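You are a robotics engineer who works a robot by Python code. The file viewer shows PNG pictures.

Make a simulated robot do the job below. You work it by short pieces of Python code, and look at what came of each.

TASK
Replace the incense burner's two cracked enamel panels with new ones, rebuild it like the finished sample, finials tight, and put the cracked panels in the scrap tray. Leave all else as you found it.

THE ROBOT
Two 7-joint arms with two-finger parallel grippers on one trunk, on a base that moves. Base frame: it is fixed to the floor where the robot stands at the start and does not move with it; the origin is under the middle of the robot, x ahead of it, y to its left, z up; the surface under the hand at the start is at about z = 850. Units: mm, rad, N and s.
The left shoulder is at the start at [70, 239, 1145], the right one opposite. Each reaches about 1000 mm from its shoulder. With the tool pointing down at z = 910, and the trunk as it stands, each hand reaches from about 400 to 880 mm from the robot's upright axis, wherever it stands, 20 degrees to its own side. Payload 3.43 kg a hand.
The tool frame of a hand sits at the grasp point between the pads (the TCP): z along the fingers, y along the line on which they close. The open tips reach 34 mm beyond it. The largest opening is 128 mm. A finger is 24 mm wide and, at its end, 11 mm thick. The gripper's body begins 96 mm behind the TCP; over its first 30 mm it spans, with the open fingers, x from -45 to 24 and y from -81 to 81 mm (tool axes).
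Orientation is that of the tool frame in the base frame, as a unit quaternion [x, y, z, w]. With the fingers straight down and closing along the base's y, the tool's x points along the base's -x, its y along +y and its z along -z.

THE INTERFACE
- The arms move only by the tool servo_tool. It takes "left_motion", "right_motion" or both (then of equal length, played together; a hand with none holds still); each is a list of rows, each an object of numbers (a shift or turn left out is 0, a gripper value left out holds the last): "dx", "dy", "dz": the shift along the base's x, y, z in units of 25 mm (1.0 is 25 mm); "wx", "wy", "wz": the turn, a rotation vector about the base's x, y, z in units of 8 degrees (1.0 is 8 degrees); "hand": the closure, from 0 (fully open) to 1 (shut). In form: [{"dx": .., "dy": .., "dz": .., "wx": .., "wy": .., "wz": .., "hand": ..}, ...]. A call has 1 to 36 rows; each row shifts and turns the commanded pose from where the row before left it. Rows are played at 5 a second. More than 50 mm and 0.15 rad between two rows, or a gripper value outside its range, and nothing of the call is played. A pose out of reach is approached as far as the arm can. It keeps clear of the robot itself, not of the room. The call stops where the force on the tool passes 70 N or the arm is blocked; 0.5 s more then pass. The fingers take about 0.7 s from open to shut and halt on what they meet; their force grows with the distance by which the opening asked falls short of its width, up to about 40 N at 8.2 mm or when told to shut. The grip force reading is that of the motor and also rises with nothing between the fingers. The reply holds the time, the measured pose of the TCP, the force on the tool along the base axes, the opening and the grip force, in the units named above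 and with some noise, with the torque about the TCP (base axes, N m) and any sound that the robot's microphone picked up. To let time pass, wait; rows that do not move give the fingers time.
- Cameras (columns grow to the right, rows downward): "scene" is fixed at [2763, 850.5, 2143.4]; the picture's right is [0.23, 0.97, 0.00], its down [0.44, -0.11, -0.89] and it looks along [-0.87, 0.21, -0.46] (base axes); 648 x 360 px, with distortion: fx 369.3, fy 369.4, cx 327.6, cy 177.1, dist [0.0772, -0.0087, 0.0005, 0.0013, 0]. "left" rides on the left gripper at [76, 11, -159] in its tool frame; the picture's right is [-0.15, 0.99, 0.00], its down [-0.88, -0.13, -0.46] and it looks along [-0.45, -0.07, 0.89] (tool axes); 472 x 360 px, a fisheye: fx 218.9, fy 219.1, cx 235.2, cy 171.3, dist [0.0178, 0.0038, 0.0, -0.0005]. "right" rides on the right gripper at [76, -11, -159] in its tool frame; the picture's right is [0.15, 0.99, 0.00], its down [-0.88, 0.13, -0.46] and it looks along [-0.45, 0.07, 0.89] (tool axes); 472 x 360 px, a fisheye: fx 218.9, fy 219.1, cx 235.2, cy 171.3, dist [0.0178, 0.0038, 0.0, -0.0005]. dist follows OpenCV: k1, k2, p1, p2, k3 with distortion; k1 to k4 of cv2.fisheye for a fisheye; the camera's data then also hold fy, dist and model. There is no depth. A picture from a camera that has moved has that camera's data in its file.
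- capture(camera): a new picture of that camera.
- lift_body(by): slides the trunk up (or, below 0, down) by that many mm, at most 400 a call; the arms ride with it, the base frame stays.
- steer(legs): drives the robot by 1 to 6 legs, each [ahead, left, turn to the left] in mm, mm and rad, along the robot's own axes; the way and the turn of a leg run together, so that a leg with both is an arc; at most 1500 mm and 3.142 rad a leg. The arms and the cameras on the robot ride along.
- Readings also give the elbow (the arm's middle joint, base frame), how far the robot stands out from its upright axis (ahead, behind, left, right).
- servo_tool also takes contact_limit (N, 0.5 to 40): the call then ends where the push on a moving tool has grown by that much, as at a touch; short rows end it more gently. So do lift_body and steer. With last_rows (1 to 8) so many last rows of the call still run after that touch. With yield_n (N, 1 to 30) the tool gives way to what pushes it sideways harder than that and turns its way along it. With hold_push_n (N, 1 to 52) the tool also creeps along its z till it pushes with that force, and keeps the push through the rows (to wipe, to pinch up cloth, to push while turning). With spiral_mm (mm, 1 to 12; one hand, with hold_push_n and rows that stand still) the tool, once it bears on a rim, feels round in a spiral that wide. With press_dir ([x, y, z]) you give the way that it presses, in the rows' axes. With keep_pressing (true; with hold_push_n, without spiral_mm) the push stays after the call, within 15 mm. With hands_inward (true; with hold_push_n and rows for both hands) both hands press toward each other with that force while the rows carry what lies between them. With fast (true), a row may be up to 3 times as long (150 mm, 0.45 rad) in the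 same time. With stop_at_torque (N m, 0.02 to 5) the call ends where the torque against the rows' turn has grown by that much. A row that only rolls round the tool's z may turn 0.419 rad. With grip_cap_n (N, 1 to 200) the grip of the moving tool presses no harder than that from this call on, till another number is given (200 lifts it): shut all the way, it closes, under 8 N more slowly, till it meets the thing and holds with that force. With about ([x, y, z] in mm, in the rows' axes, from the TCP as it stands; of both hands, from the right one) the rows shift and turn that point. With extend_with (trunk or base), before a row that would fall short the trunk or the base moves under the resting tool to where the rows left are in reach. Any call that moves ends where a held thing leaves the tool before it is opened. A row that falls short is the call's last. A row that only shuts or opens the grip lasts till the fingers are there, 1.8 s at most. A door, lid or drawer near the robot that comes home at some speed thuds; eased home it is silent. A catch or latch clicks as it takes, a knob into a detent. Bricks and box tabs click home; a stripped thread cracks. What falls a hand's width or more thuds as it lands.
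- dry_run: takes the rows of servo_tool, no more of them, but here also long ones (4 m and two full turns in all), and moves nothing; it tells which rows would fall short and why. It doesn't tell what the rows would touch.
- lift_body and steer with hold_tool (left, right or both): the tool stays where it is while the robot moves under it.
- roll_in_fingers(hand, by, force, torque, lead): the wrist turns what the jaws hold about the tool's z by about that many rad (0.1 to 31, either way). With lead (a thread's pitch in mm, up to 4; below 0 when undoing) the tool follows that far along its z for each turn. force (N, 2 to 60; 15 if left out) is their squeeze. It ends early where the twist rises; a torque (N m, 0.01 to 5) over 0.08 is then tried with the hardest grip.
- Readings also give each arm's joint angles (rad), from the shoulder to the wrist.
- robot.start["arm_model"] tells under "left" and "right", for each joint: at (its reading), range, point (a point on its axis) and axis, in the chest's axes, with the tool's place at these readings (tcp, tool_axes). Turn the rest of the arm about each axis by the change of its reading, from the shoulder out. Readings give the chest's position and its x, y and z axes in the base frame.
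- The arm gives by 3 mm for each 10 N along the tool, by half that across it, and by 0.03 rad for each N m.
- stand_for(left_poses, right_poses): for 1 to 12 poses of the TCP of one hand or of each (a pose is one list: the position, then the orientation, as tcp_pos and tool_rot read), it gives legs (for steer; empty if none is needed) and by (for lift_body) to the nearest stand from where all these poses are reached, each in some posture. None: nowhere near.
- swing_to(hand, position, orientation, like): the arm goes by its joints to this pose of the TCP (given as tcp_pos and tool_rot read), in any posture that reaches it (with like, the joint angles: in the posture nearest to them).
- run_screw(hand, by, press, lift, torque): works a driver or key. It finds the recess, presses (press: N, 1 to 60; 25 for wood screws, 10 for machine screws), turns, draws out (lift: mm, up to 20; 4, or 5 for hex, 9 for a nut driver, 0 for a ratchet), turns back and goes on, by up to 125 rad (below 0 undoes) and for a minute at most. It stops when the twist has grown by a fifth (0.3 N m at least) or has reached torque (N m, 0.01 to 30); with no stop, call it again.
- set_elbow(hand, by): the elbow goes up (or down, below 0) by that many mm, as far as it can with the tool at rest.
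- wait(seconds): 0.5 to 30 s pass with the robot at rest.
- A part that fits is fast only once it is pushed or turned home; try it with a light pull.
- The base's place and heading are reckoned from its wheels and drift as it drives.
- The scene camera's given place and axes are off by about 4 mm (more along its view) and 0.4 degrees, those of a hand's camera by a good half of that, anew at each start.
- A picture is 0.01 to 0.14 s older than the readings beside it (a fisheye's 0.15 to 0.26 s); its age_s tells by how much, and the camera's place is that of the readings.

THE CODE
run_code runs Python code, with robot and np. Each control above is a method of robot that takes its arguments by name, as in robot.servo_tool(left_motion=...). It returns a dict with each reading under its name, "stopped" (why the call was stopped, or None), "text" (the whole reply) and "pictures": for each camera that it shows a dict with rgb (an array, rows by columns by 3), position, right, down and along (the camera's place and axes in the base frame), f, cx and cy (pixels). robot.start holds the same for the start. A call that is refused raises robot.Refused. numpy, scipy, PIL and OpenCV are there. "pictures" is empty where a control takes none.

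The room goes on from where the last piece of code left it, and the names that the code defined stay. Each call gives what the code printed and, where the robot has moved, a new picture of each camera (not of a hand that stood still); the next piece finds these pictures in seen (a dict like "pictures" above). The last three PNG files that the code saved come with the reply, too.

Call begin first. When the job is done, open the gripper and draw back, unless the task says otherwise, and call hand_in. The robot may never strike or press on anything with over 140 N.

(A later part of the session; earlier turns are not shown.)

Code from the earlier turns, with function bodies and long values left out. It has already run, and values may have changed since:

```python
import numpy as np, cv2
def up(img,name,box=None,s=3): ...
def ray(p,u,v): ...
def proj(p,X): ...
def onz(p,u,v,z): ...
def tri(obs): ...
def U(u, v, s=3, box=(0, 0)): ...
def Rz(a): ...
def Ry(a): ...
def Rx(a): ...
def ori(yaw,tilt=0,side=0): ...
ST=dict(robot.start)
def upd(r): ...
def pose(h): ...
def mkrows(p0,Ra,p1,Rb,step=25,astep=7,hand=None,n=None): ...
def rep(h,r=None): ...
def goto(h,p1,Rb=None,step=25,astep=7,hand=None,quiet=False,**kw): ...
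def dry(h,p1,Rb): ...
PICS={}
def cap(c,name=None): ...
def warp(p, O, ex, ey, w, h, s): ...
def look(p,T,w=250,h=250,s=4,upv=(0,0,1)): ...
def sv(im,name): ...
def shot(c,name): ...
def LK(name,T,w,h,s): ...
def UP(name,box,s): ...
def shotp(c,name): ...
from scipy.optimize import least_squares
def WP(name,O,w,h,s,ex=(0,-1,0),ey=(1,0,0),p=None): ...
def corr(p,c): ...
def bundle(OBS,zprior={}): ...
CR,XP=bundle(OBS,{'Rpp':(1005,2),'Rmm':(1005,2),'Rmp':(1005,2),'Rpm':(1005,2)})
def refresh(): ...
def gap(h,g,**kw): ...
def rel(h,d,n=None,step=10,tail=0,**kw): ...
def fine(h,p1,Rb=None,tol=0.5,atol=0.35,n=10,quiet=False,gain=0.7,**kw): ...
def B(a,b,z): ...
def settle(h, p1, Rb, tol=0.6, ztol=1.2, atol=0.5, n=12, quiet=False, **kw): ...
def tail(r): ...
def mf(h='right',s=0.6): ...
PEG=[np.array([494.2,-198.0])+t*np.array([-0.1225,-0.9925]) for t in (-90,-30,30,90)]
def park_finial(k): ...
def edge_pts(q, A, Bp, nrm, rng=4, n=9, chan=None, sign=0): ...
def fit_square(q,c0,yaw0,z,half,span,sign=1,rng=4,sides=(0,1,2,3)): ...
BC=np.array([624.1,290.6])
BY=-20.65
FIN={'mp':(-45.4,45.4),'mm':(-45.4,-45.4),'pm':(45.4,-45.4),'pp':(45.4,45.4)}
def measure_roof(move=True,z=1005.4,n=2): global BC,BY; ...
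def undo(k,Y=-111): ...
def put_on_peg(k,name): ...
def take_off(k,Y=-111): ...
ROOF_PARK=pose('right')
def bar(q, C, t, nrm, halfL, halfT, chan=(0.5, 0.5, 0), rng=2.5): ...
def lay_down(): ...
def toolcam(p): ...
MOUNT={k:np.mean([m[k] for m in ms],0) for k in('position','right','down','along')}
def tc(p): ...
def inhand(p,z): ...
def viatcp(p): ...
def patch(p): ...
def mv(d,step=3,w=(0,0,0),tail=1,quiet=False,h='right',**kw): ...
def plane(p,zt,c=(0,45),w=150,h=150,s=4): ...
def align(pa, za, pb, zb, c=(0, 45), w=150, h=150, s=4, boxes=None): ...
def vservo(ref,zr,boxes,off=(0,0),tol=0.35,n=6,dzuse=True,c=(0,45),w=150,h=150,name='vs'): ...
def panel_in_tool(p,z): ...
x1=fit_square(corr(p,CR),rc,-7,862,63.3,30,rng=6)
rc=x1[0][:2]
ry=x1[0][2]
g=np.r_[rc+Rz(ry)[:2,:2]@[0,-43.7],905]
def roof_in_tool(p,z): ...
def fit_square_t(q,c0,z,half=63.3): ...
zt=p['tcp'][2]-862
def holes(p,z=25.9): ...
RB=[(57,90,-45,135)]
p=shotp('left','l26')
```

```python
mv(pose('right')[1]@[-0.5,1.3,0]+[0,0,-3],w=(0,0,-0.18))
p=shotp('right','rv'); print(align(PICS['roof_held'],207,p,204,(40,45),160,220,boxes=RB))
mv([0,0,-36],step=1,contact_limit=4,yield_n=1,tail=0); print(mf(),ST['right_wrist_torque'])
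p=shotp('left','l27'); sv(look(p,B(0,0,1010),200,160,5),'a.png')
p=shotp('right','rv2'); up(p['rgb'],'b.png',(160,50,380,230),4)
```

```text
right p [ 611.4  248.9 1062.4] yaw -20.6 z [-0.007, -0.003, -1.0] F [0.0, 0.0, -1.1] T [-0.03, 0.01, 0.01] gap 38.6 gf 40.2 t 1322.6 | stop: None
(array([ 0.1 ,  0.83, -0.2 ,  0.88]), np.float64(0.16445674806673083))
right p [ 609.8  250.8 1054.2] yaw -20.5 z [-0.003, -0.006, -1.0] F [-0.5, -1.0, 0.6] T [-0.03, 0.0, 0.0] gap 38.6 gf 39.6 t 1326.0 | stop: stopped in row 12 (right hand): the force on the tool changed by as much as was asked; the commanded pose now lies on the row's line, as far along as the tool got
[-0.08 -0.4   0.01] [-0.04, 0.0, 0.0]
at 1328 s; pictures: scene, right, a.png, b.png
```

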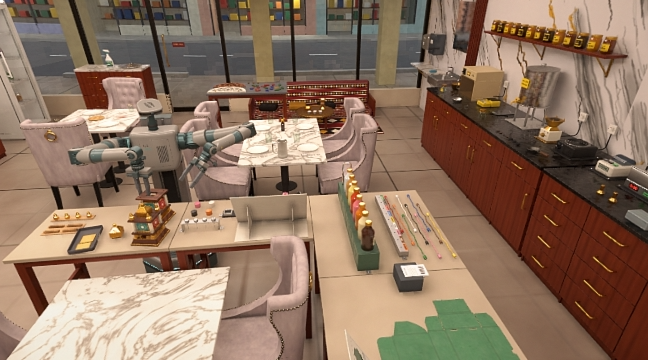

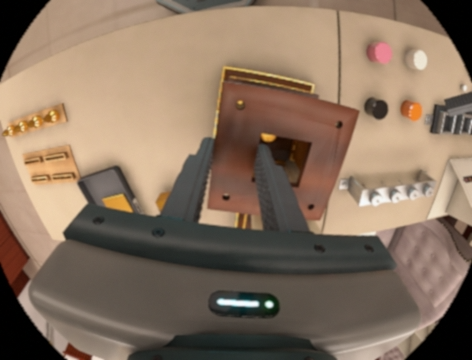

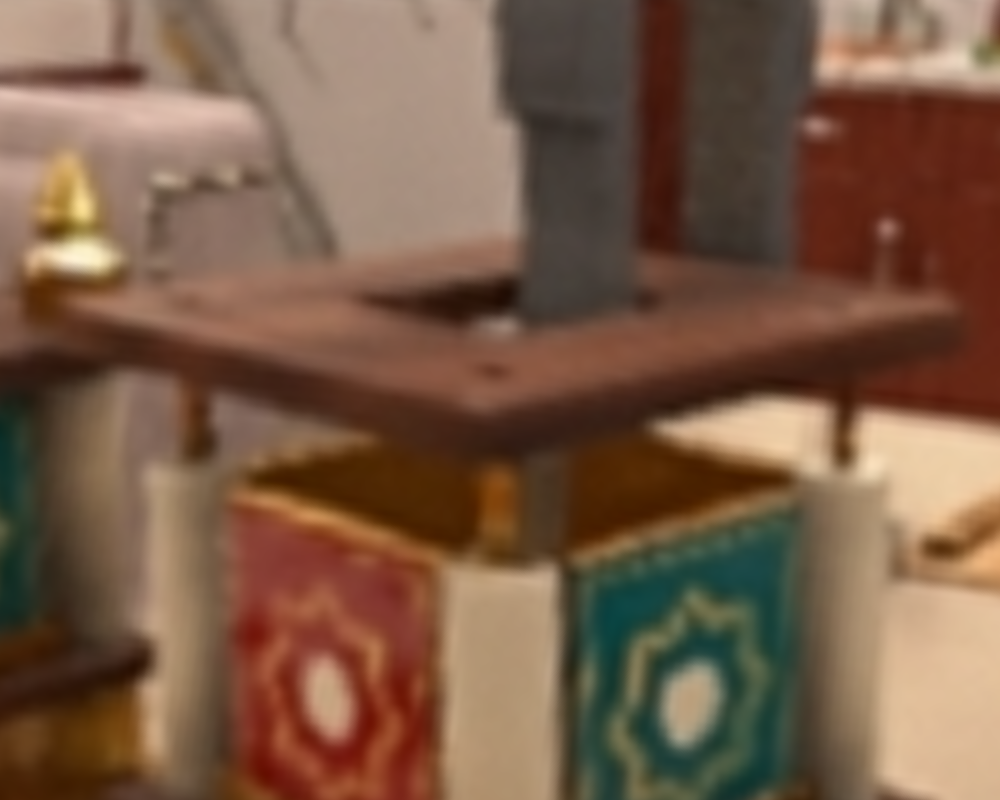

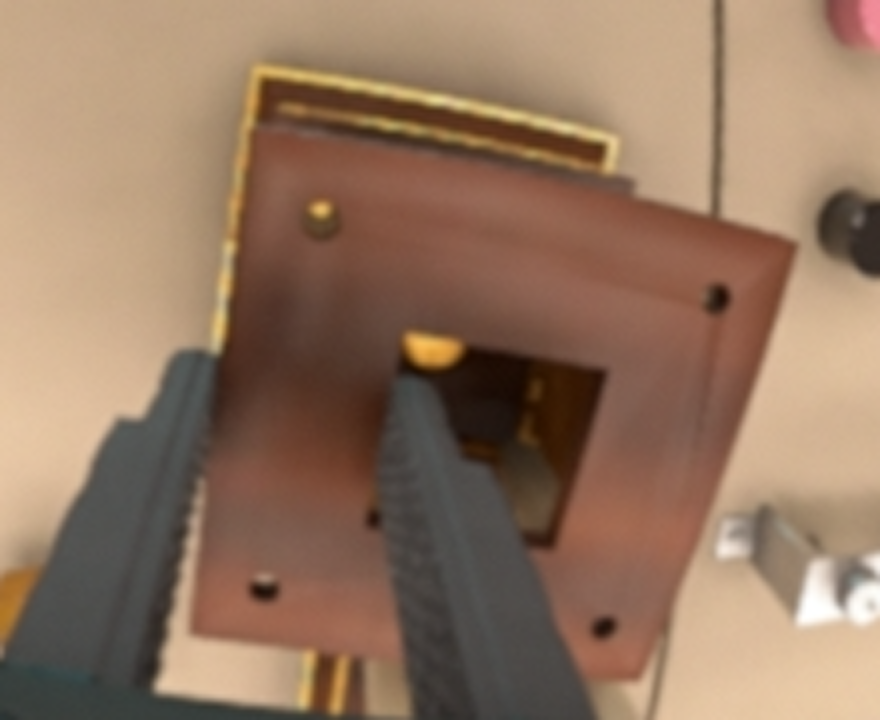

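```python
p=PICS['rv2']
print(align(PICS['roof_held'],207,p,197,(40,45),160,220,boxes=RB))
print(align(PICS['roof_gripped'],174,p,197,(40,45),160,220,boxes=RB))
print(align(PICS['roof_gripped'],174,PICS['roof_held'],207,(40,45),160,220,boxes=RB))
def avg(c,name,n=4):
    p=shotp(c,name); acc=p['rgb'].astype(float)
    for i in range(n-1): robot.wait(seconds=0.5); acc+=cap(c)['rgb']
    p['rgb']=(acc/n).astype(np.uint8); return p
pl=avg('left','l28'); pr=avg('right','rv3')
def gam(im,g=0.7): return (255*(im/255.)**g).astype(np.uint8)
sv(gam(np.hstack([look(pl,B(a,b,1015),36,56,12) for a,b in (FIN['pp'],FIN['mp'],FIN['mm'])])),'a.png')
sv(gam(np.hstack([plane(pr,25.9,c,16,16,22) for c in [(45,-1.5),(45.9,91.5),(-46.5,-0.7),(-45.7,91)]])),'b.png')
```

```text
(array([ 0.37,  0.56, -0.2 , -0.93]), np.float64(0.11643080904200671))
(array([ 1.46,  0.05, -0.17,  1.2 ]), np.float64(0.17334177480747479))
(array([ 1.09, -0.51,  0.03,  2.47]), np.float64(0.1594528931025348))
at 1332 s; pictures: scene, a.png, b.png
```

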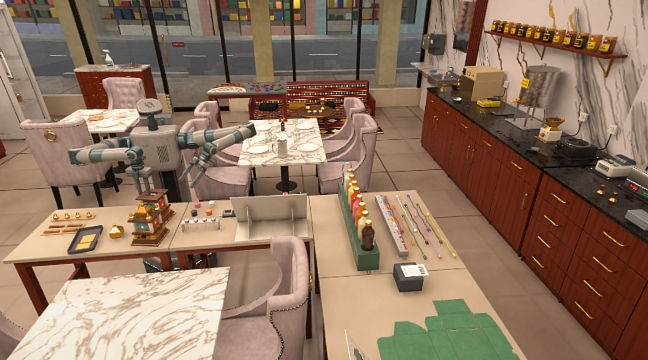

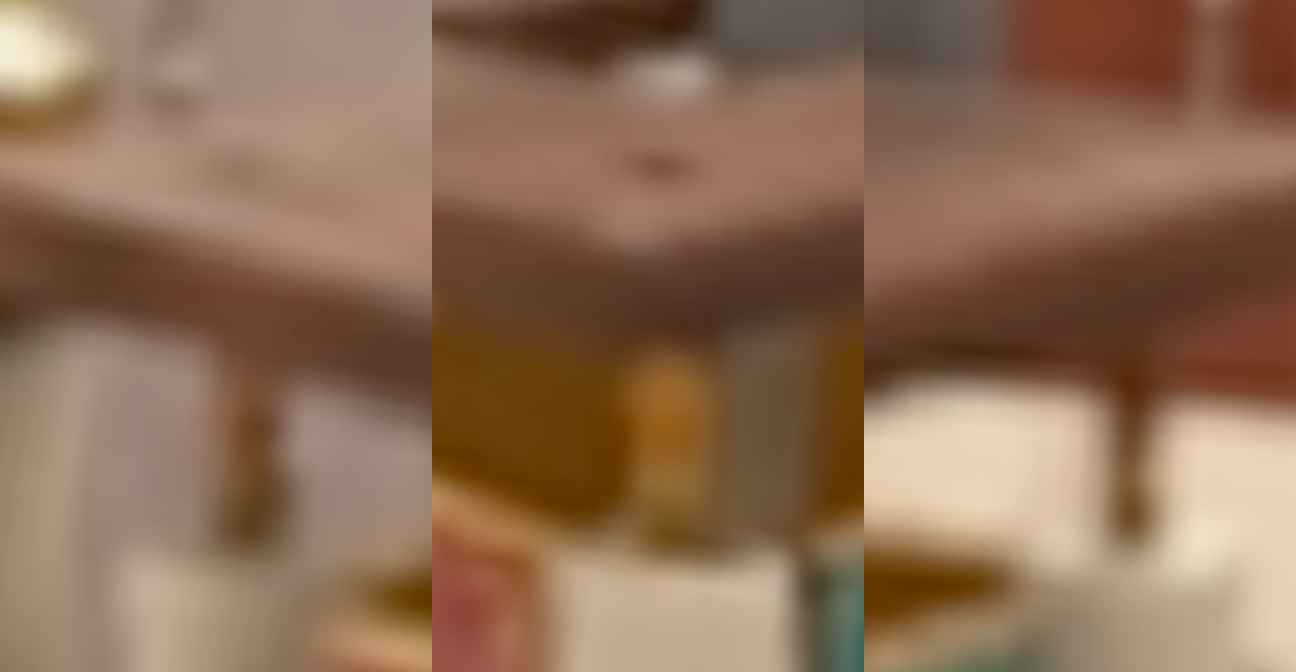

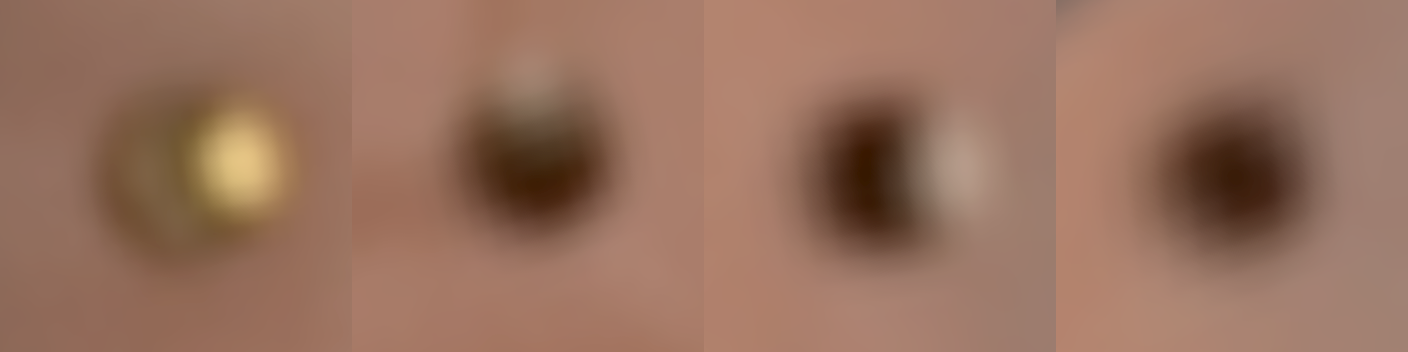

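```python
mv([0,0,2]); mv(pose('right')[1]@[1.5,0,0],w=(0,0,-0.1))
p=shotp('right','rv'); print(align(PICS['roof_gripped'],174,p,199,(40,45),160,220,boxes=RB))
mv([0,0,-30],step=1,contact_limit=4,yield_n=1,tail=0); print(mf(),ST['right_wrist_torque'])
p=shotp('left','l27'); sv(look(p,B(0,0,1010),200,160,5),'a.png')
p=shotp('right','rv2'); up(p['rgb'],'b.png',(160,50,380,230),4)
```

```text
right p [ 611.7  249.6 1054.3] yaw -20.6 z [-0.005, -0.005, -1.0] F [-0.7, 1.1, -2.2] T [-0.02, 0.04, 0.01] gap 38.6 gf 39.1 t 1332.7 | stop: None
right p [ 610.9  251.  1054.2] yaw -20.6 z [-0.005, -0.005, -1.0] F [0.1, -0.2, -1.5] T [-0.05, 0.02, 0.02] gap 38.6 gf 39.6 t 1333.2 | stop: None
(array([ 1.41,  0.8 , -0.17,  0.73]), np.float64(0.17266033441094283))
right p [ 610.7  249.8 1037.3] yaw -20.7 z [0.0, 0.0, -1.0] F [1.2, -0.8, 1.0] T [0.05, -0.07, -0.04] gap 38.6 gf 39.7 t 1338.5 | stop: stopped in row 22 (right hand): the force on the tool changed by as much as was asked; the commanded pose now lies on the row's line, as far along as the tool got
[-0.16 -0.78  0.17] [0.01, -0.04, -0.03]
at 1340 s; pictures: scene, right, a.png, b.png
```

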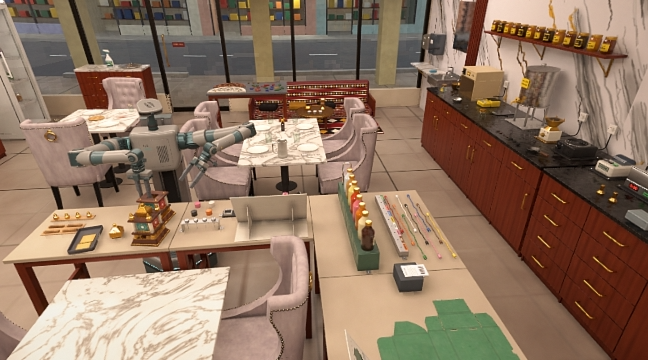

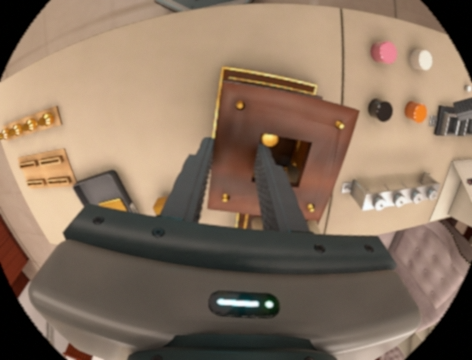

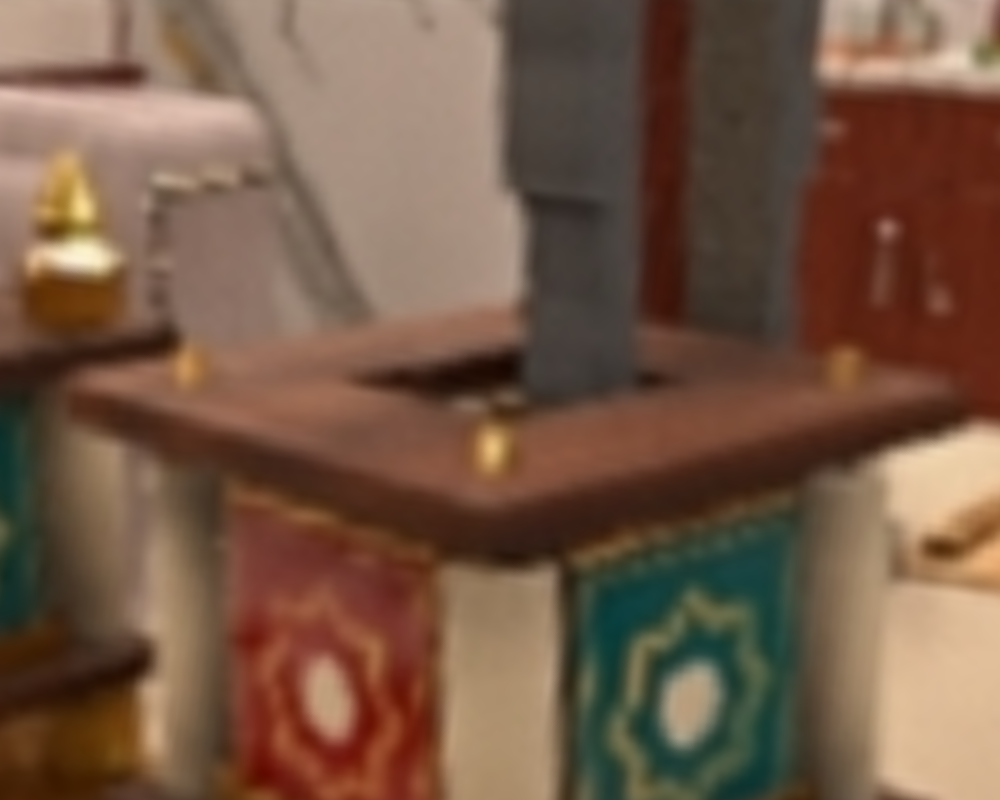

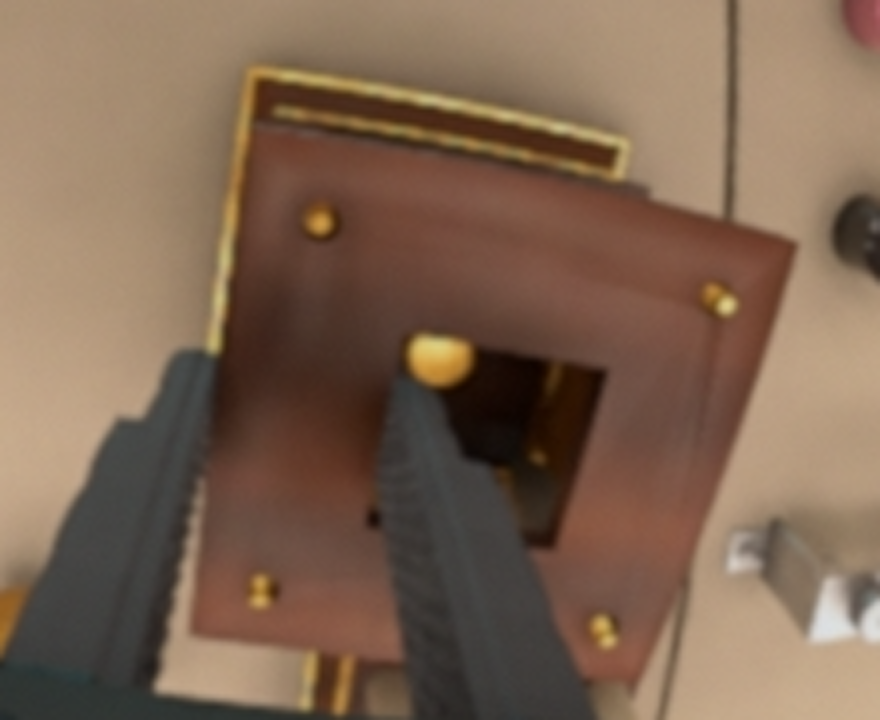

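```python
p=PICS['rv2']; print(align(PICS['roof_gripped'],174,p,180,(40,45),160,220,boxes=RB))
mv([-0.9,-0.5,0.8]); print(mf())
mv([0,0,-11],step=0.7,contact_limit=5,yield_n=1,tail=0); print(mf(),ST['right_wrist_torque'])
p=shotp('left','l27'); sv(look(p,B(0,0,1010),200,160,5),'a.png')
p=shotp('right','rv2'); print(align(PICS['roof_gripped'],174,p,174,(40,45),160,220,boxes=RB))
```

```text
(array([ 0.79, -1.04, -0.29,  1.18]), np.float64(0.1367853246822555))
right p [ 608.8  249.7 1037.6] yaw -20.7 z [-0.001, -0.006, -1.0] F [0.2, 0.0, -1.8] T [-0.02, 0.0, -0.02] gap 38.6 gf 39.9 t 1341.0 | stop: None
[-0.24 -0.59 -1.04]
right p [ 607.4  249.8 1036.6] yaw -20.5 z [0.004, 0.013, -1.0] F [-0.6, -2.1, -0.1] T [-0.01, -0.08, -0.06] gap 38.6 gf 39.8 t 1343.5 | stop: stopped in row 8 (right hand): the force on the tool changed by as much as was asked; the commanded pose now lies on the row's line, as far along as the tool got
[ 0.06 -0.74 -0.41] [-0.01, -0.03, -0.09]
(array([-1.08, -3.05, -0.35,  7.79]), np.float64(0.13481804954966317))
at 1345 s; pictures: scene, a.png
```

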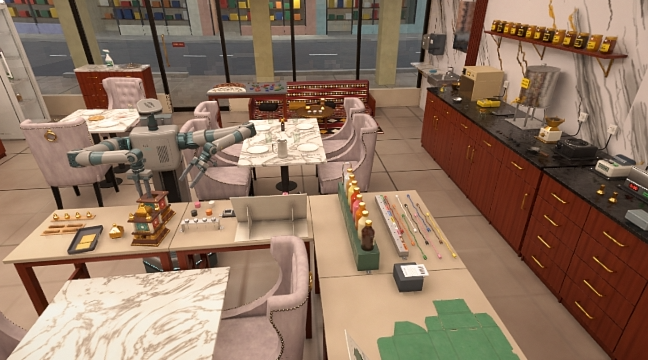

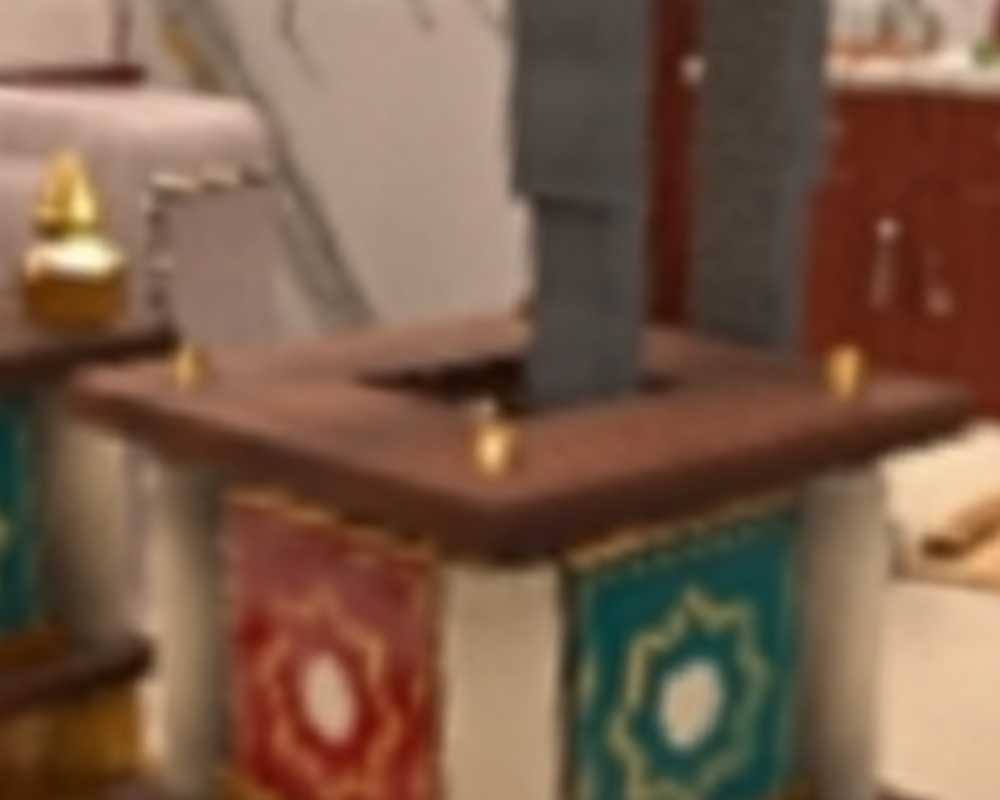

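```python
pr=avg('right','rv4'); sv(gam(np.hstack([plane(pr,25.9,c,22,22,15) for c in [(45,-1.5),(45.9,91.5),(-46.5,-0.7),(-45.7,91)]])),'b.png')
mv([0,0,0.5],w=(-0.5,0,0)); print(mf())
gap('right',45)
p=shotp('left','l27'); sv(look(p,B(0,0,1010),200,160,5),'a.png')
```

```text
right p [ 608.3  250.7 1037.8] yaw -20.7 z [-0.002, 0.002, -1.0] F [-0.7, 0.4, -0.8] T [-0.02, -0.01, 0.01] gap 38.6 gf 39.9 t 1348.4 | stop: None
[ 0.27  0.69 -0.04]
right p [ 607.5  249.6 1038.6] yaw -20.7 z [-0.001, 0.004, -1.0] F [0.0, 0.2, 0.6] T [0.0, -0.02, 0.0] gap 44.7 gf 0.0 t 1350.0 | stop: None
at 1351 s; pictures: scene, right, b.png, a.png
```

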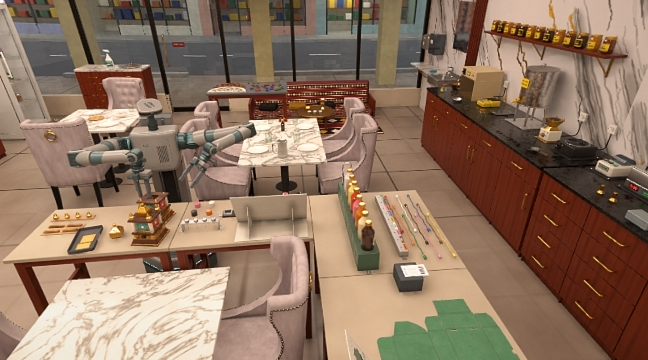

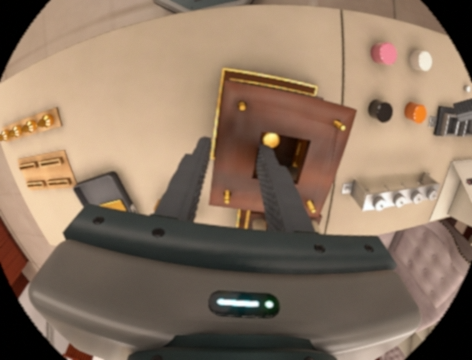

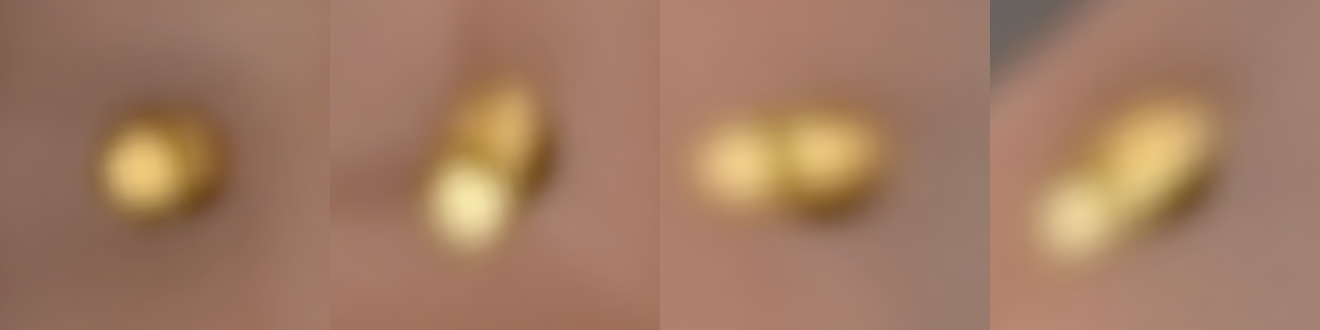

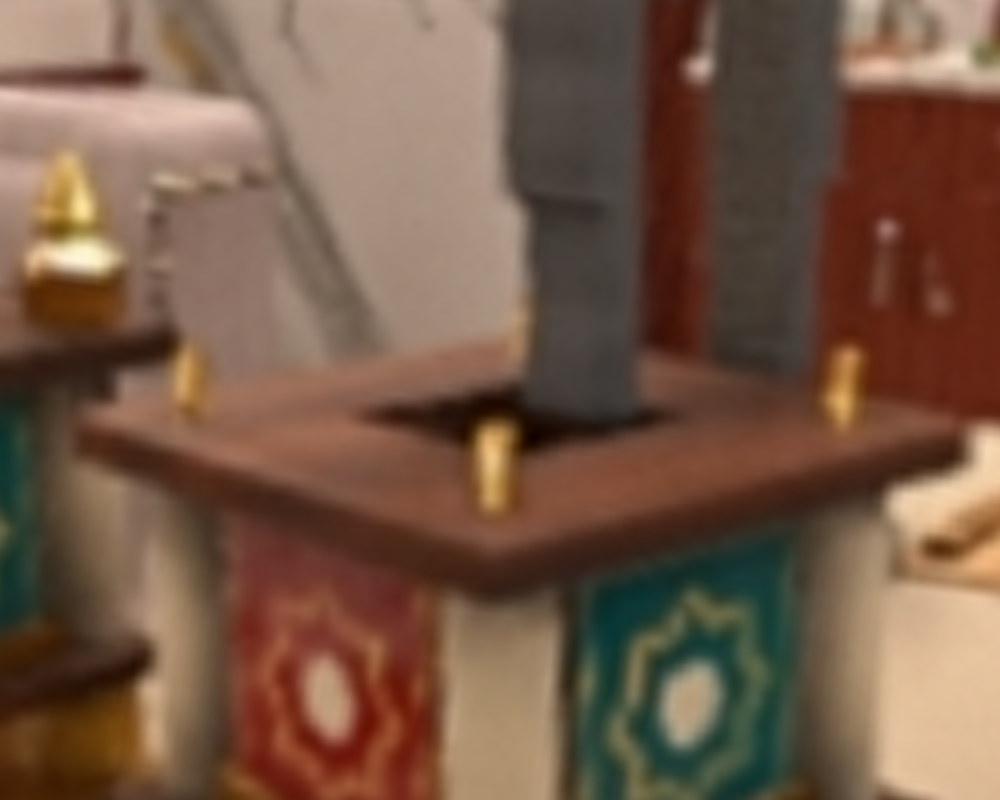

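```python
gap('right',54)
mv([0,0,30],step=4,contact_limit=5); mv([0,0,30],step=10)
measure_roof(n=4)
for a,b in ((-44,0),(0,44),(44,0),(0,-44)):
    goto('right',B(a,b,1062),ori(BY),hand=1.0,grip_cap_n=15,quiet=True)
    goto('right',B(a,b,1048),ori(BY),step=5,contact_limit=4,quiet=True)
    mv([0,0,-14],step=1,contact_limit=3,tail=0,quiet=True); refresh(); print((a,b),ST['right_tcp_pos'][2]-34)
    mv([0,0,22],step=6,quiet=True)
print(BC,BY)
```

```text
right p [ 607.7  248.2 1037.8] yaw -20.7 z [0.004, -0.001, -1.0] F [0.6, -0.4, 0.7] T [0.01, -0.03, -0.02] gap 53.6 gf 0.1 t 1351.6 | stop: None
right p [ 607.   248.5 1068.8] yaw -20.7 z [0.004, -0.001, -1.0] F [-0.1, 0.1, -0.2] T [-0.02, 0.03, -0.04] gap 53.6 gf 0.2 t 1353.9 | stop: None
right p [ 607.7  249.1 1097.3] yaw -20.7 z [0.002, -0.0, -1.0] F [0.6, 0.3, 0.8] T [-0.01, 0.01, 0.01] gap 53.6 gf 0.1 t 1355.0 | stop: None
roof [624.27, 291.44, -20.45, 63.31] [6, 9, 9, 9] 0.08
roof [623.63, 291.11, -20.6, 63.06] [5, 9, 9, 9] 0.08
roof [624.27, 290.63, -20.46, 63.39] [5, 9, 9, 9] 0.07
roof [625.01, 291.14, -20.5, 63.22] [7, 9, 9, 9] 0.08
(-44, 0) 1006.3
(0, 44) 1006.0999999999999
(44, 0) 1005.7
(0, -44) 1006.0999999999999
[624.3  291.08] -20.503548594624494
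at 1390 s; pictures: scene, right
```

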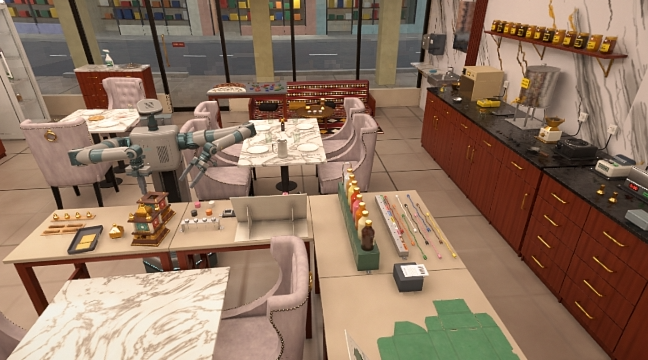

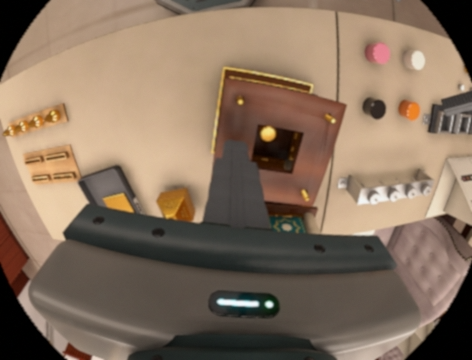

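```python
PK={'pp':0,'pm':1,'mm':2,'mp':3}
def strip_x(p,z):
    # the strip's middle line, along the tool's x, at the tool's axis
    q=tc(p); o=[]
    for s in (1,-1):
        pts=[]
        for lo,hi in ((-45,-25),(25,45)):
            e=edge_pts(q,np.array([s*19.5,lo,z]),np.array([s*19.5,hi,z]),np.array([s*1.,0,0]),4,4,(1,0,-1),-1)
            pts+=[X[0] for X,st in e if st>4]
        o.append(np.median(pts) if pts else np.nan)
    return np.array(o)
def fetch(k):
    g=PEG[PK[k]]+np.array([-0.3,1.4])
    p,R=pose('right')
    goto('right',[p[0],p[1],1112],R,hand=1-44/128,quiet=True)
    goto('right',[540,80,1112],ori(-7),quiet=True)
    goto('right',np.r_[g,990],ori(-7),quiet=True)
    goto('right',np.r_[g,935],ori(-7),step=12,quiet=True)
    goto('right',np.r_[g,892.5],ori(-7),step=5,contact_limit=4)
    return shotp('right','f_open_'+k)
p=fetch('pp'); print(strip_x(p,38))
sv(np.hstack([plane(p,38,(0,0),70,100,8),plane(p,22,(0,0),70,100,8)]),'a.png')
```

```text
right p [ 507.6 -106.9  892. ] yaw -7.1 z [0.004, -0.002, -1.0] F [0.4, -0.7, -0.1] T [-0.01, 0.0, 0.0] gap 43.6 gf 0.1 t 1400.0 | stop: None
[20.5  nan]
at 1401 s; pictures: scene, right, a.png
```

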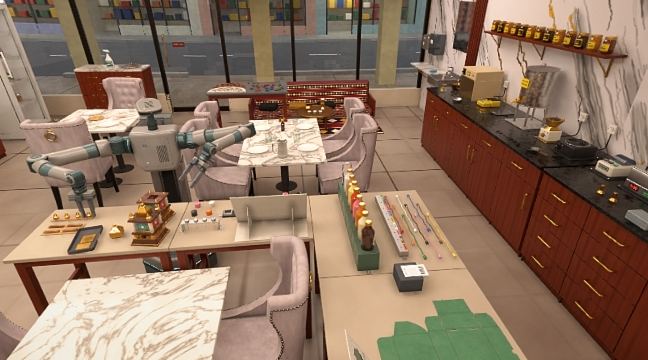

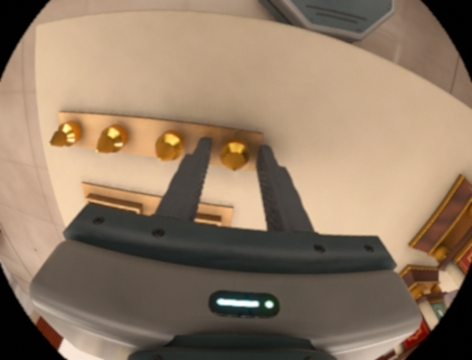

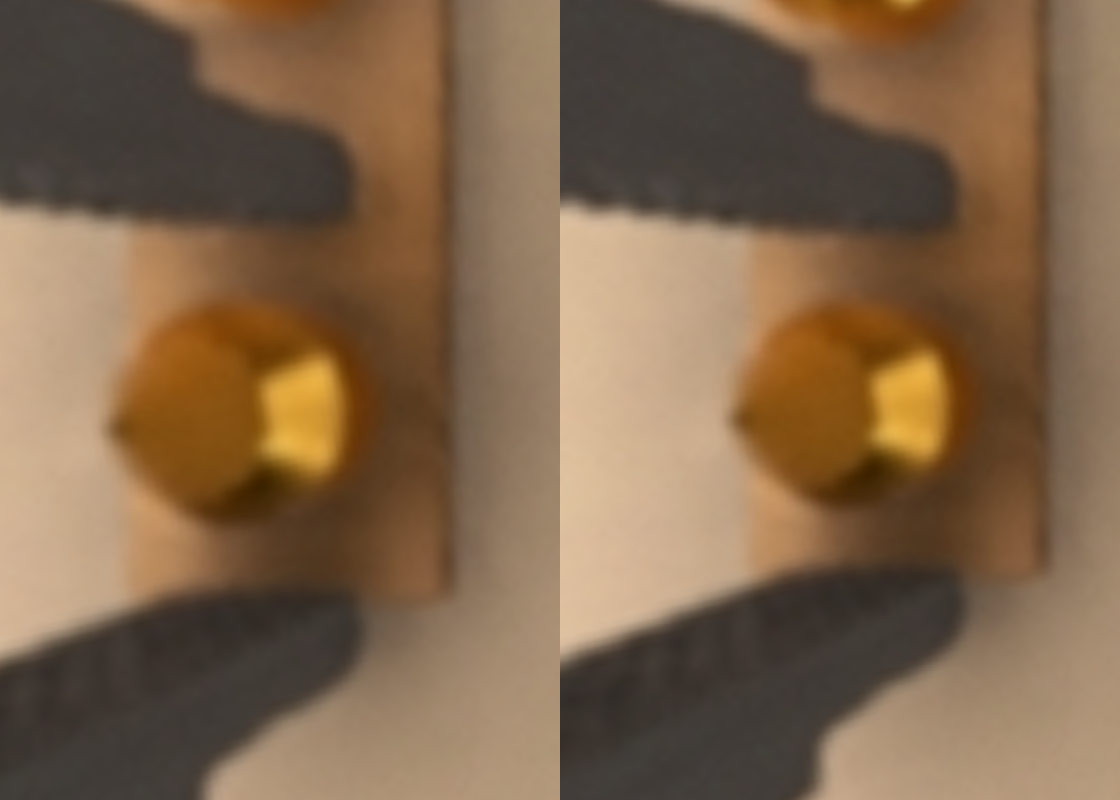

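```python
def roof_tool(p,z=1005.4):
    # the roof's centre, turn and depth in tool axes, from its visible edges
    q=tc(p); t,R=p['tcp'],p['R']; c0=R.T@(B(0,0,z)-t); zt=c0[2]; e0=R.T@Rz(BY)[:,0]; a0=np.degrees(np.arctan2(e0[1],e0[0])); pts=[]
    img=p['rgb'].astype(float)
    def col(X):
        u,v=proj(q,X); 
        if not(2<u<469 and 2<v<215): return np.zeros(3)
        return img[int(round(v)),int(round(u))]
    for half,span,n in ((63.3,58,14),(23.9,20,5)):
      for k in range(4):
        Rk=Rz(a0+90*k); n_=Rk[:,0]; tt=Rk[:,1]; C=c0+half*n_
        if half<30 and (MOUNT['position']-C)@n_<0: continue   # only the hole's near rims are sharp
        for X,s in edge_pts(q,C-span*tt,C+span*tt,n_,4,n,None,1):
            ci,co=col(X-3*n_),col(X+3*n_)
            if half>30: ok=s>8 and ci[0]-ci[2]>18 and ci[0]<175 and co[0]>130 and co[0]-co[2]>25 and ci[0]>1.25*ci[1]
            else: ok=s>5 and co[0]-co[2]>18 and co[0]>1.25*co[1] and ci[0]<70 and ci[0]>ci[2]+3
            if ok: pts.append((k,half,X[:2]))
    cam=MOUNT['position']
    def res(x):
        kk=(zt+x[3]-cam[2])/(zt-cam[2])
        return np.array([((cam[:2]+(X-cam[:2])*kk)-x[:2])@Rz(x[2]+90*k)[:2,0]-h for k,h,X in pts]+[x[3]*0.25,(x[2]-a0)*0.3,(x[0]-c0[0])*0.05,(x[1]-c0[1])*0.05])
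    s=least_squares(res,[c0[0],c0[1],a0,0],loss='cauchy',f_scale=0.4)
    return s.x,c0,[sum(1 for k,h,_ in pts if k==j) for j in range(4)]
def stud_tool(p,k):
    x,c0,cnt=roof_tool(p); a,b=FIN[k]
    return x[:2]+Rz(x[2])[:2,:2]@[a,-b],x,cnt
def over_stud(k,Y,off=(0,0),z=1063):
    upd(robot.servo_tool(right_motion=[{'hand':1.0},{},{},{}],grip_cap_n=22,yield_n=1.5)); rep('right')
    shotp('right','f_in_'+k)
    mv([0,0,20],step=2,contact_limit=6,yield_n=1.5); print(mf())
    if ST['stopped']: return False
    mv([0,0,80],step=12,quiet=True)
    goto('right',[540,80,1112],ori(-7),quiet=True)
    goto('right',B(*FIN[k],1112),ori(Y),quiet=True)
    goto('right',B(*FIN[k],z),ori(Y),step=6,contact_limit=4)
    return servo_stud(k,off)
def servo_stud(k,off=(0,0)):
    for i in range(6):
        p=shotp('right','f_vs'); s,x,cnt=stud_tool(p,k); d=s-np.array(off); print('stud',s,x,cnt,ST['right_tcp_pos'])
        if np.linalg.norm(d)<0.5: return True
        if np.linalg.norm(d)>6: return False
        mv(p['R']@np.r_[d*0.9,0],quiet=True)
    return True
for n,k in (('r7','mp'),('r8','mp'),('r9','mp')): print(n,stud_tool(PICS[n],k))
ok=over_stud('pp',-21,off=(0.3,0))
p=shotp('left','l29'); sv(look(p,B(0,0,1020),200,160,5),'a.png')
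```

```text
r7 (array([2.9 , 0.31]), array([-42.33,  45.88,  89.78,  -0.03]), [3, 0, 5, 9])
r8 (array([2.33, 1.39]), array([-55.72,  28.83, 109.69,   1.26]), [2, 0, 5, 4])
r9 (array([2.39, 0.36]), array([-43.72, -44.31, 179.09,  -0.17]), [3, 12, 10, 4])
right p [ 507.6 -106.8  892.2] yaw -7.1 z [-0.004, 0.0, -1.0] F [-0.5, 0.6, -0.1] T [0.02, -0.01, 0.02] gap 24.8 gf 19.2 t 1402.4 | stop: None
right p [ 507.4 -107.1  912.1] yaw -7.1 z [-0.004, 0.0, -1.0] F [-0.3, 0.0, -1.1] T [0.02, -0.01, 0.02] gap 24.8 gf 19.8 t 1405.5 | stop: None
[-0.25 -0.38 -0.85]
right p [ 681.7  318.1 1060.8] yaw -21.1 z [0.003, 0.004, -1.0] F [-0.2, -0.1, -0.9] T [0.02, 0.03, 0.04] gap 24.8 gf 19.2 t 1416.7 | stop: None
stud [-1.44  0.05] [ 43.43 -45.87 179.33   0.3 ] [8, 14, 19, 17] [681.8, 318.2, 1060.8]
stud [-0.4   0.03] [ 44.47 -45.9  179.32   0.59] [8, 14, 19, 17] [683.1, 319.5, 1061.2]
stud [ 0.73 -0.07] [ 45.61 -45.98 179.35   0.83] [8, 14, 19, 17] [682.8, 318.6, 1061.1]
at 1420 s; pictures: scene, right, a.png
```

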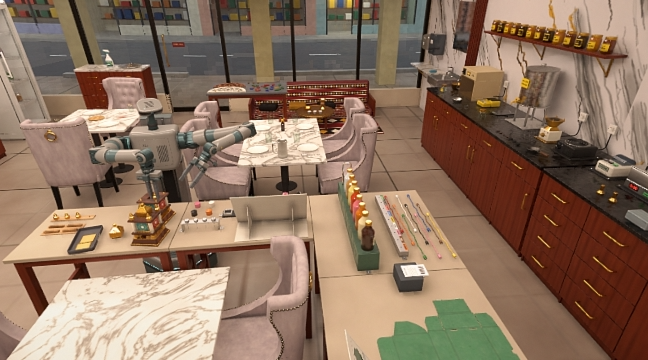

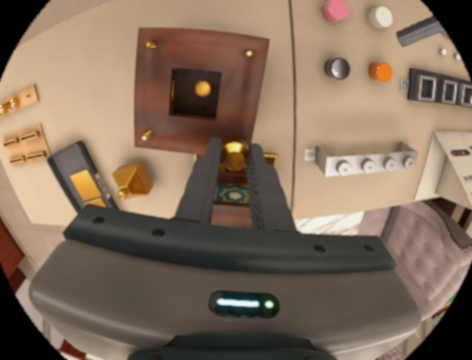

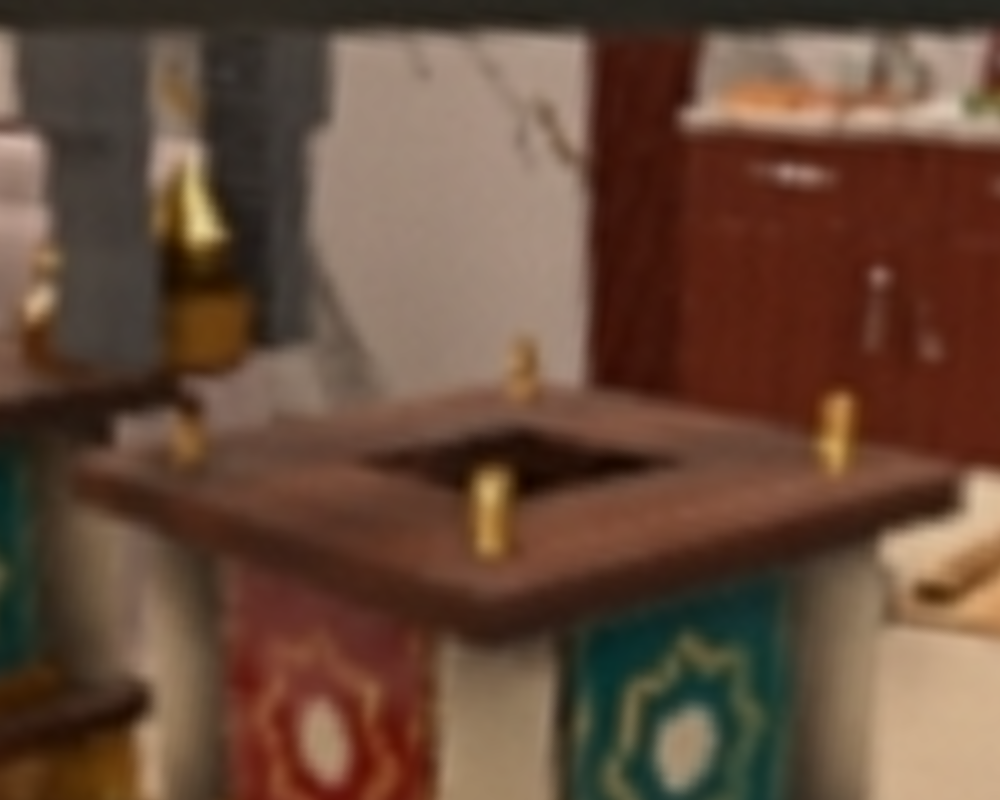

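```python
sv(gam(np.hstack([plane(PICS[n],38,(-3,0),50,40,7) for n in ('r7','r8','f_in_pp','f_vs')])),'a.png')
```

```text
at 1420 s; pictures: a.png
```

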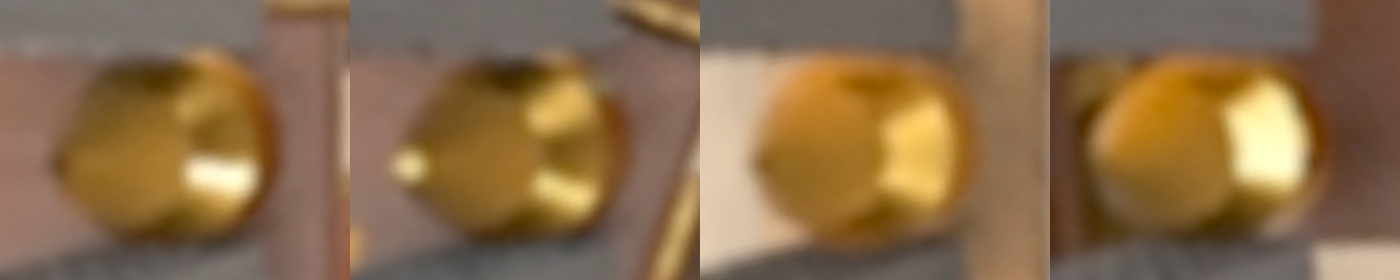

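```python
mv([0,0,-20],step=1,contact_limit=4,yield_n=1,tail=0); print(mf(),ST['right_wrist_torque'])
p=shotp('right','f_on'); print(stud_tool(p,'pp'))
p=shotp('left','l29'); sv(look(p,B(0,0,1020),200,160,5),'a.png')
```

```text
right p [ 684.9  317.  1054.6] yaw -21.0 z [0.006, -0.001, -1.0] F [-0.3, -1.4, 1.3] T [-0.02, -0.01, 0.01] gap 24.8 gf 20.0 t 1422.6 | stop: stopped in row 10 (right hand): the force on the tool changed by as much as was asked; the commanded pose now lies on the row's line, as far along as the tool got
[-0.07 -1.3   0.23] [-0.04, -0.05, 0.0]
(array([1.14, 0.28]), array([ 45.96, -45.69, 179.27,   0.65]), [8, 14, 19, 17])
at 1424 s; pictures: scene, right, a.png
```

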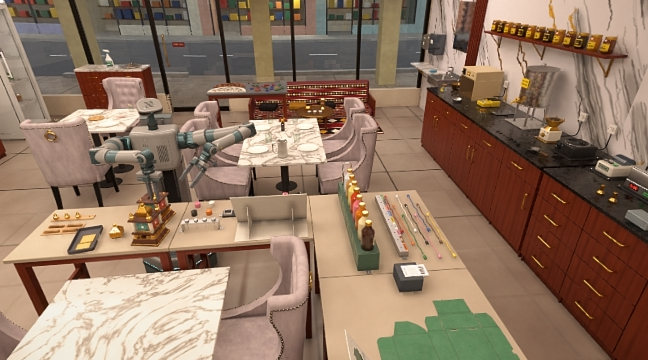

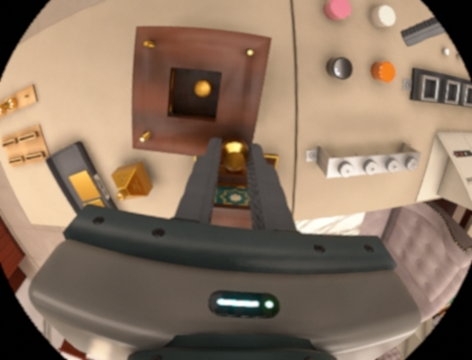

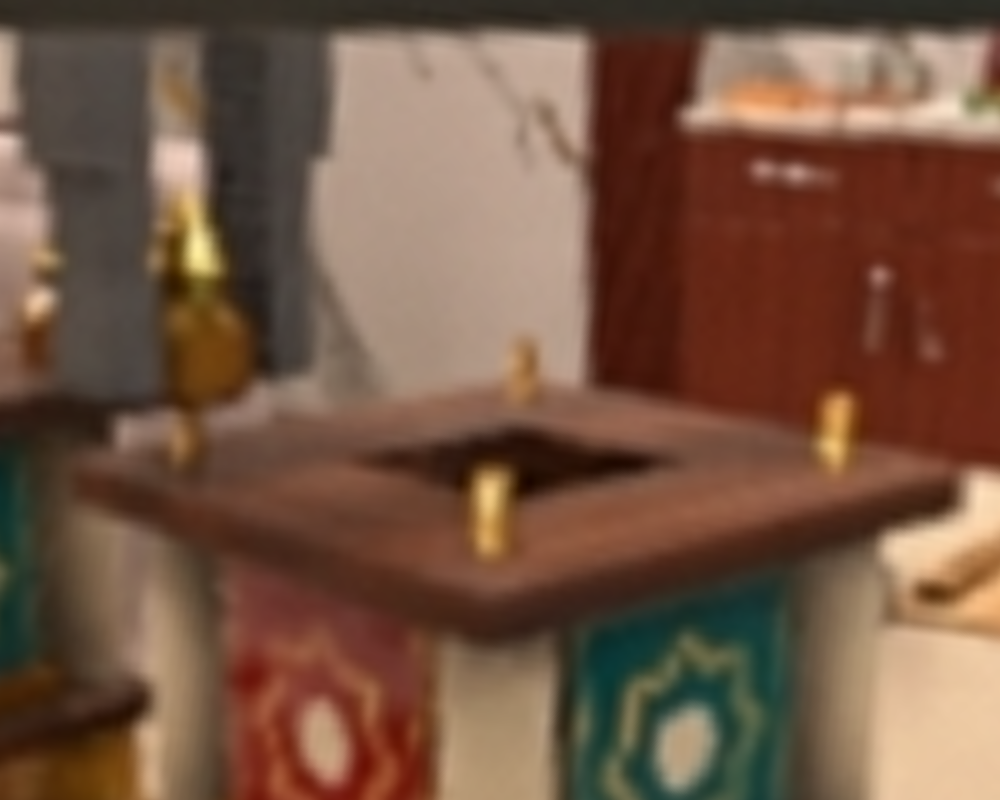

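```python
def seat(ztarget=1049.5,tries=4):
    for i in range(tries):
        f=mf()
        if pose('right')[0][2]<ztarget: return True
        fl=f[:2]; n=np.linalg.norm(fl)
        if n>0.4: mv(np.r_[fl/n*min(1.0,0.3+0.4*n),0.5],quiet=True)
        mv([0,0,-(pose('right')[0][2]-1042)],step=0.8,contact_limit=5,yield_n=1,tail=0); print(f,'->',mf())
    return pose('right')[0][2]<ztarget
print(seat())
p=shotp('right','f_on'); print(stud_tool(p,'pp'))
p=shotp('left','l29'); sv(look(p,B(0,0,1020),200,160,5),'a.png')
```

```text
right p [ 685.5  317.8 1047.8] yaw -21.0 z [0.006, 0.001, -1.0] F [1.1, 0.4, 0.7] T [0.01, 0.01, 0.0] gap 24.8 gf 19.1 t 1428.6 | stop: stopped in row 13 (right hand): the force on the tool changed by as much as was asked; the commanded pose now lies on the row's line, as far along as the tool got
[ 0.59 -1.29  0.05] -> [ 0.5   0.71 -1.43]
True
(array([1.8 , 0.48]), array([ 46.67, -45.45, 179.34,  -0.54]), [8, 14, 19, 17])
at 1431 s; pictures: scene, right, a.png
```

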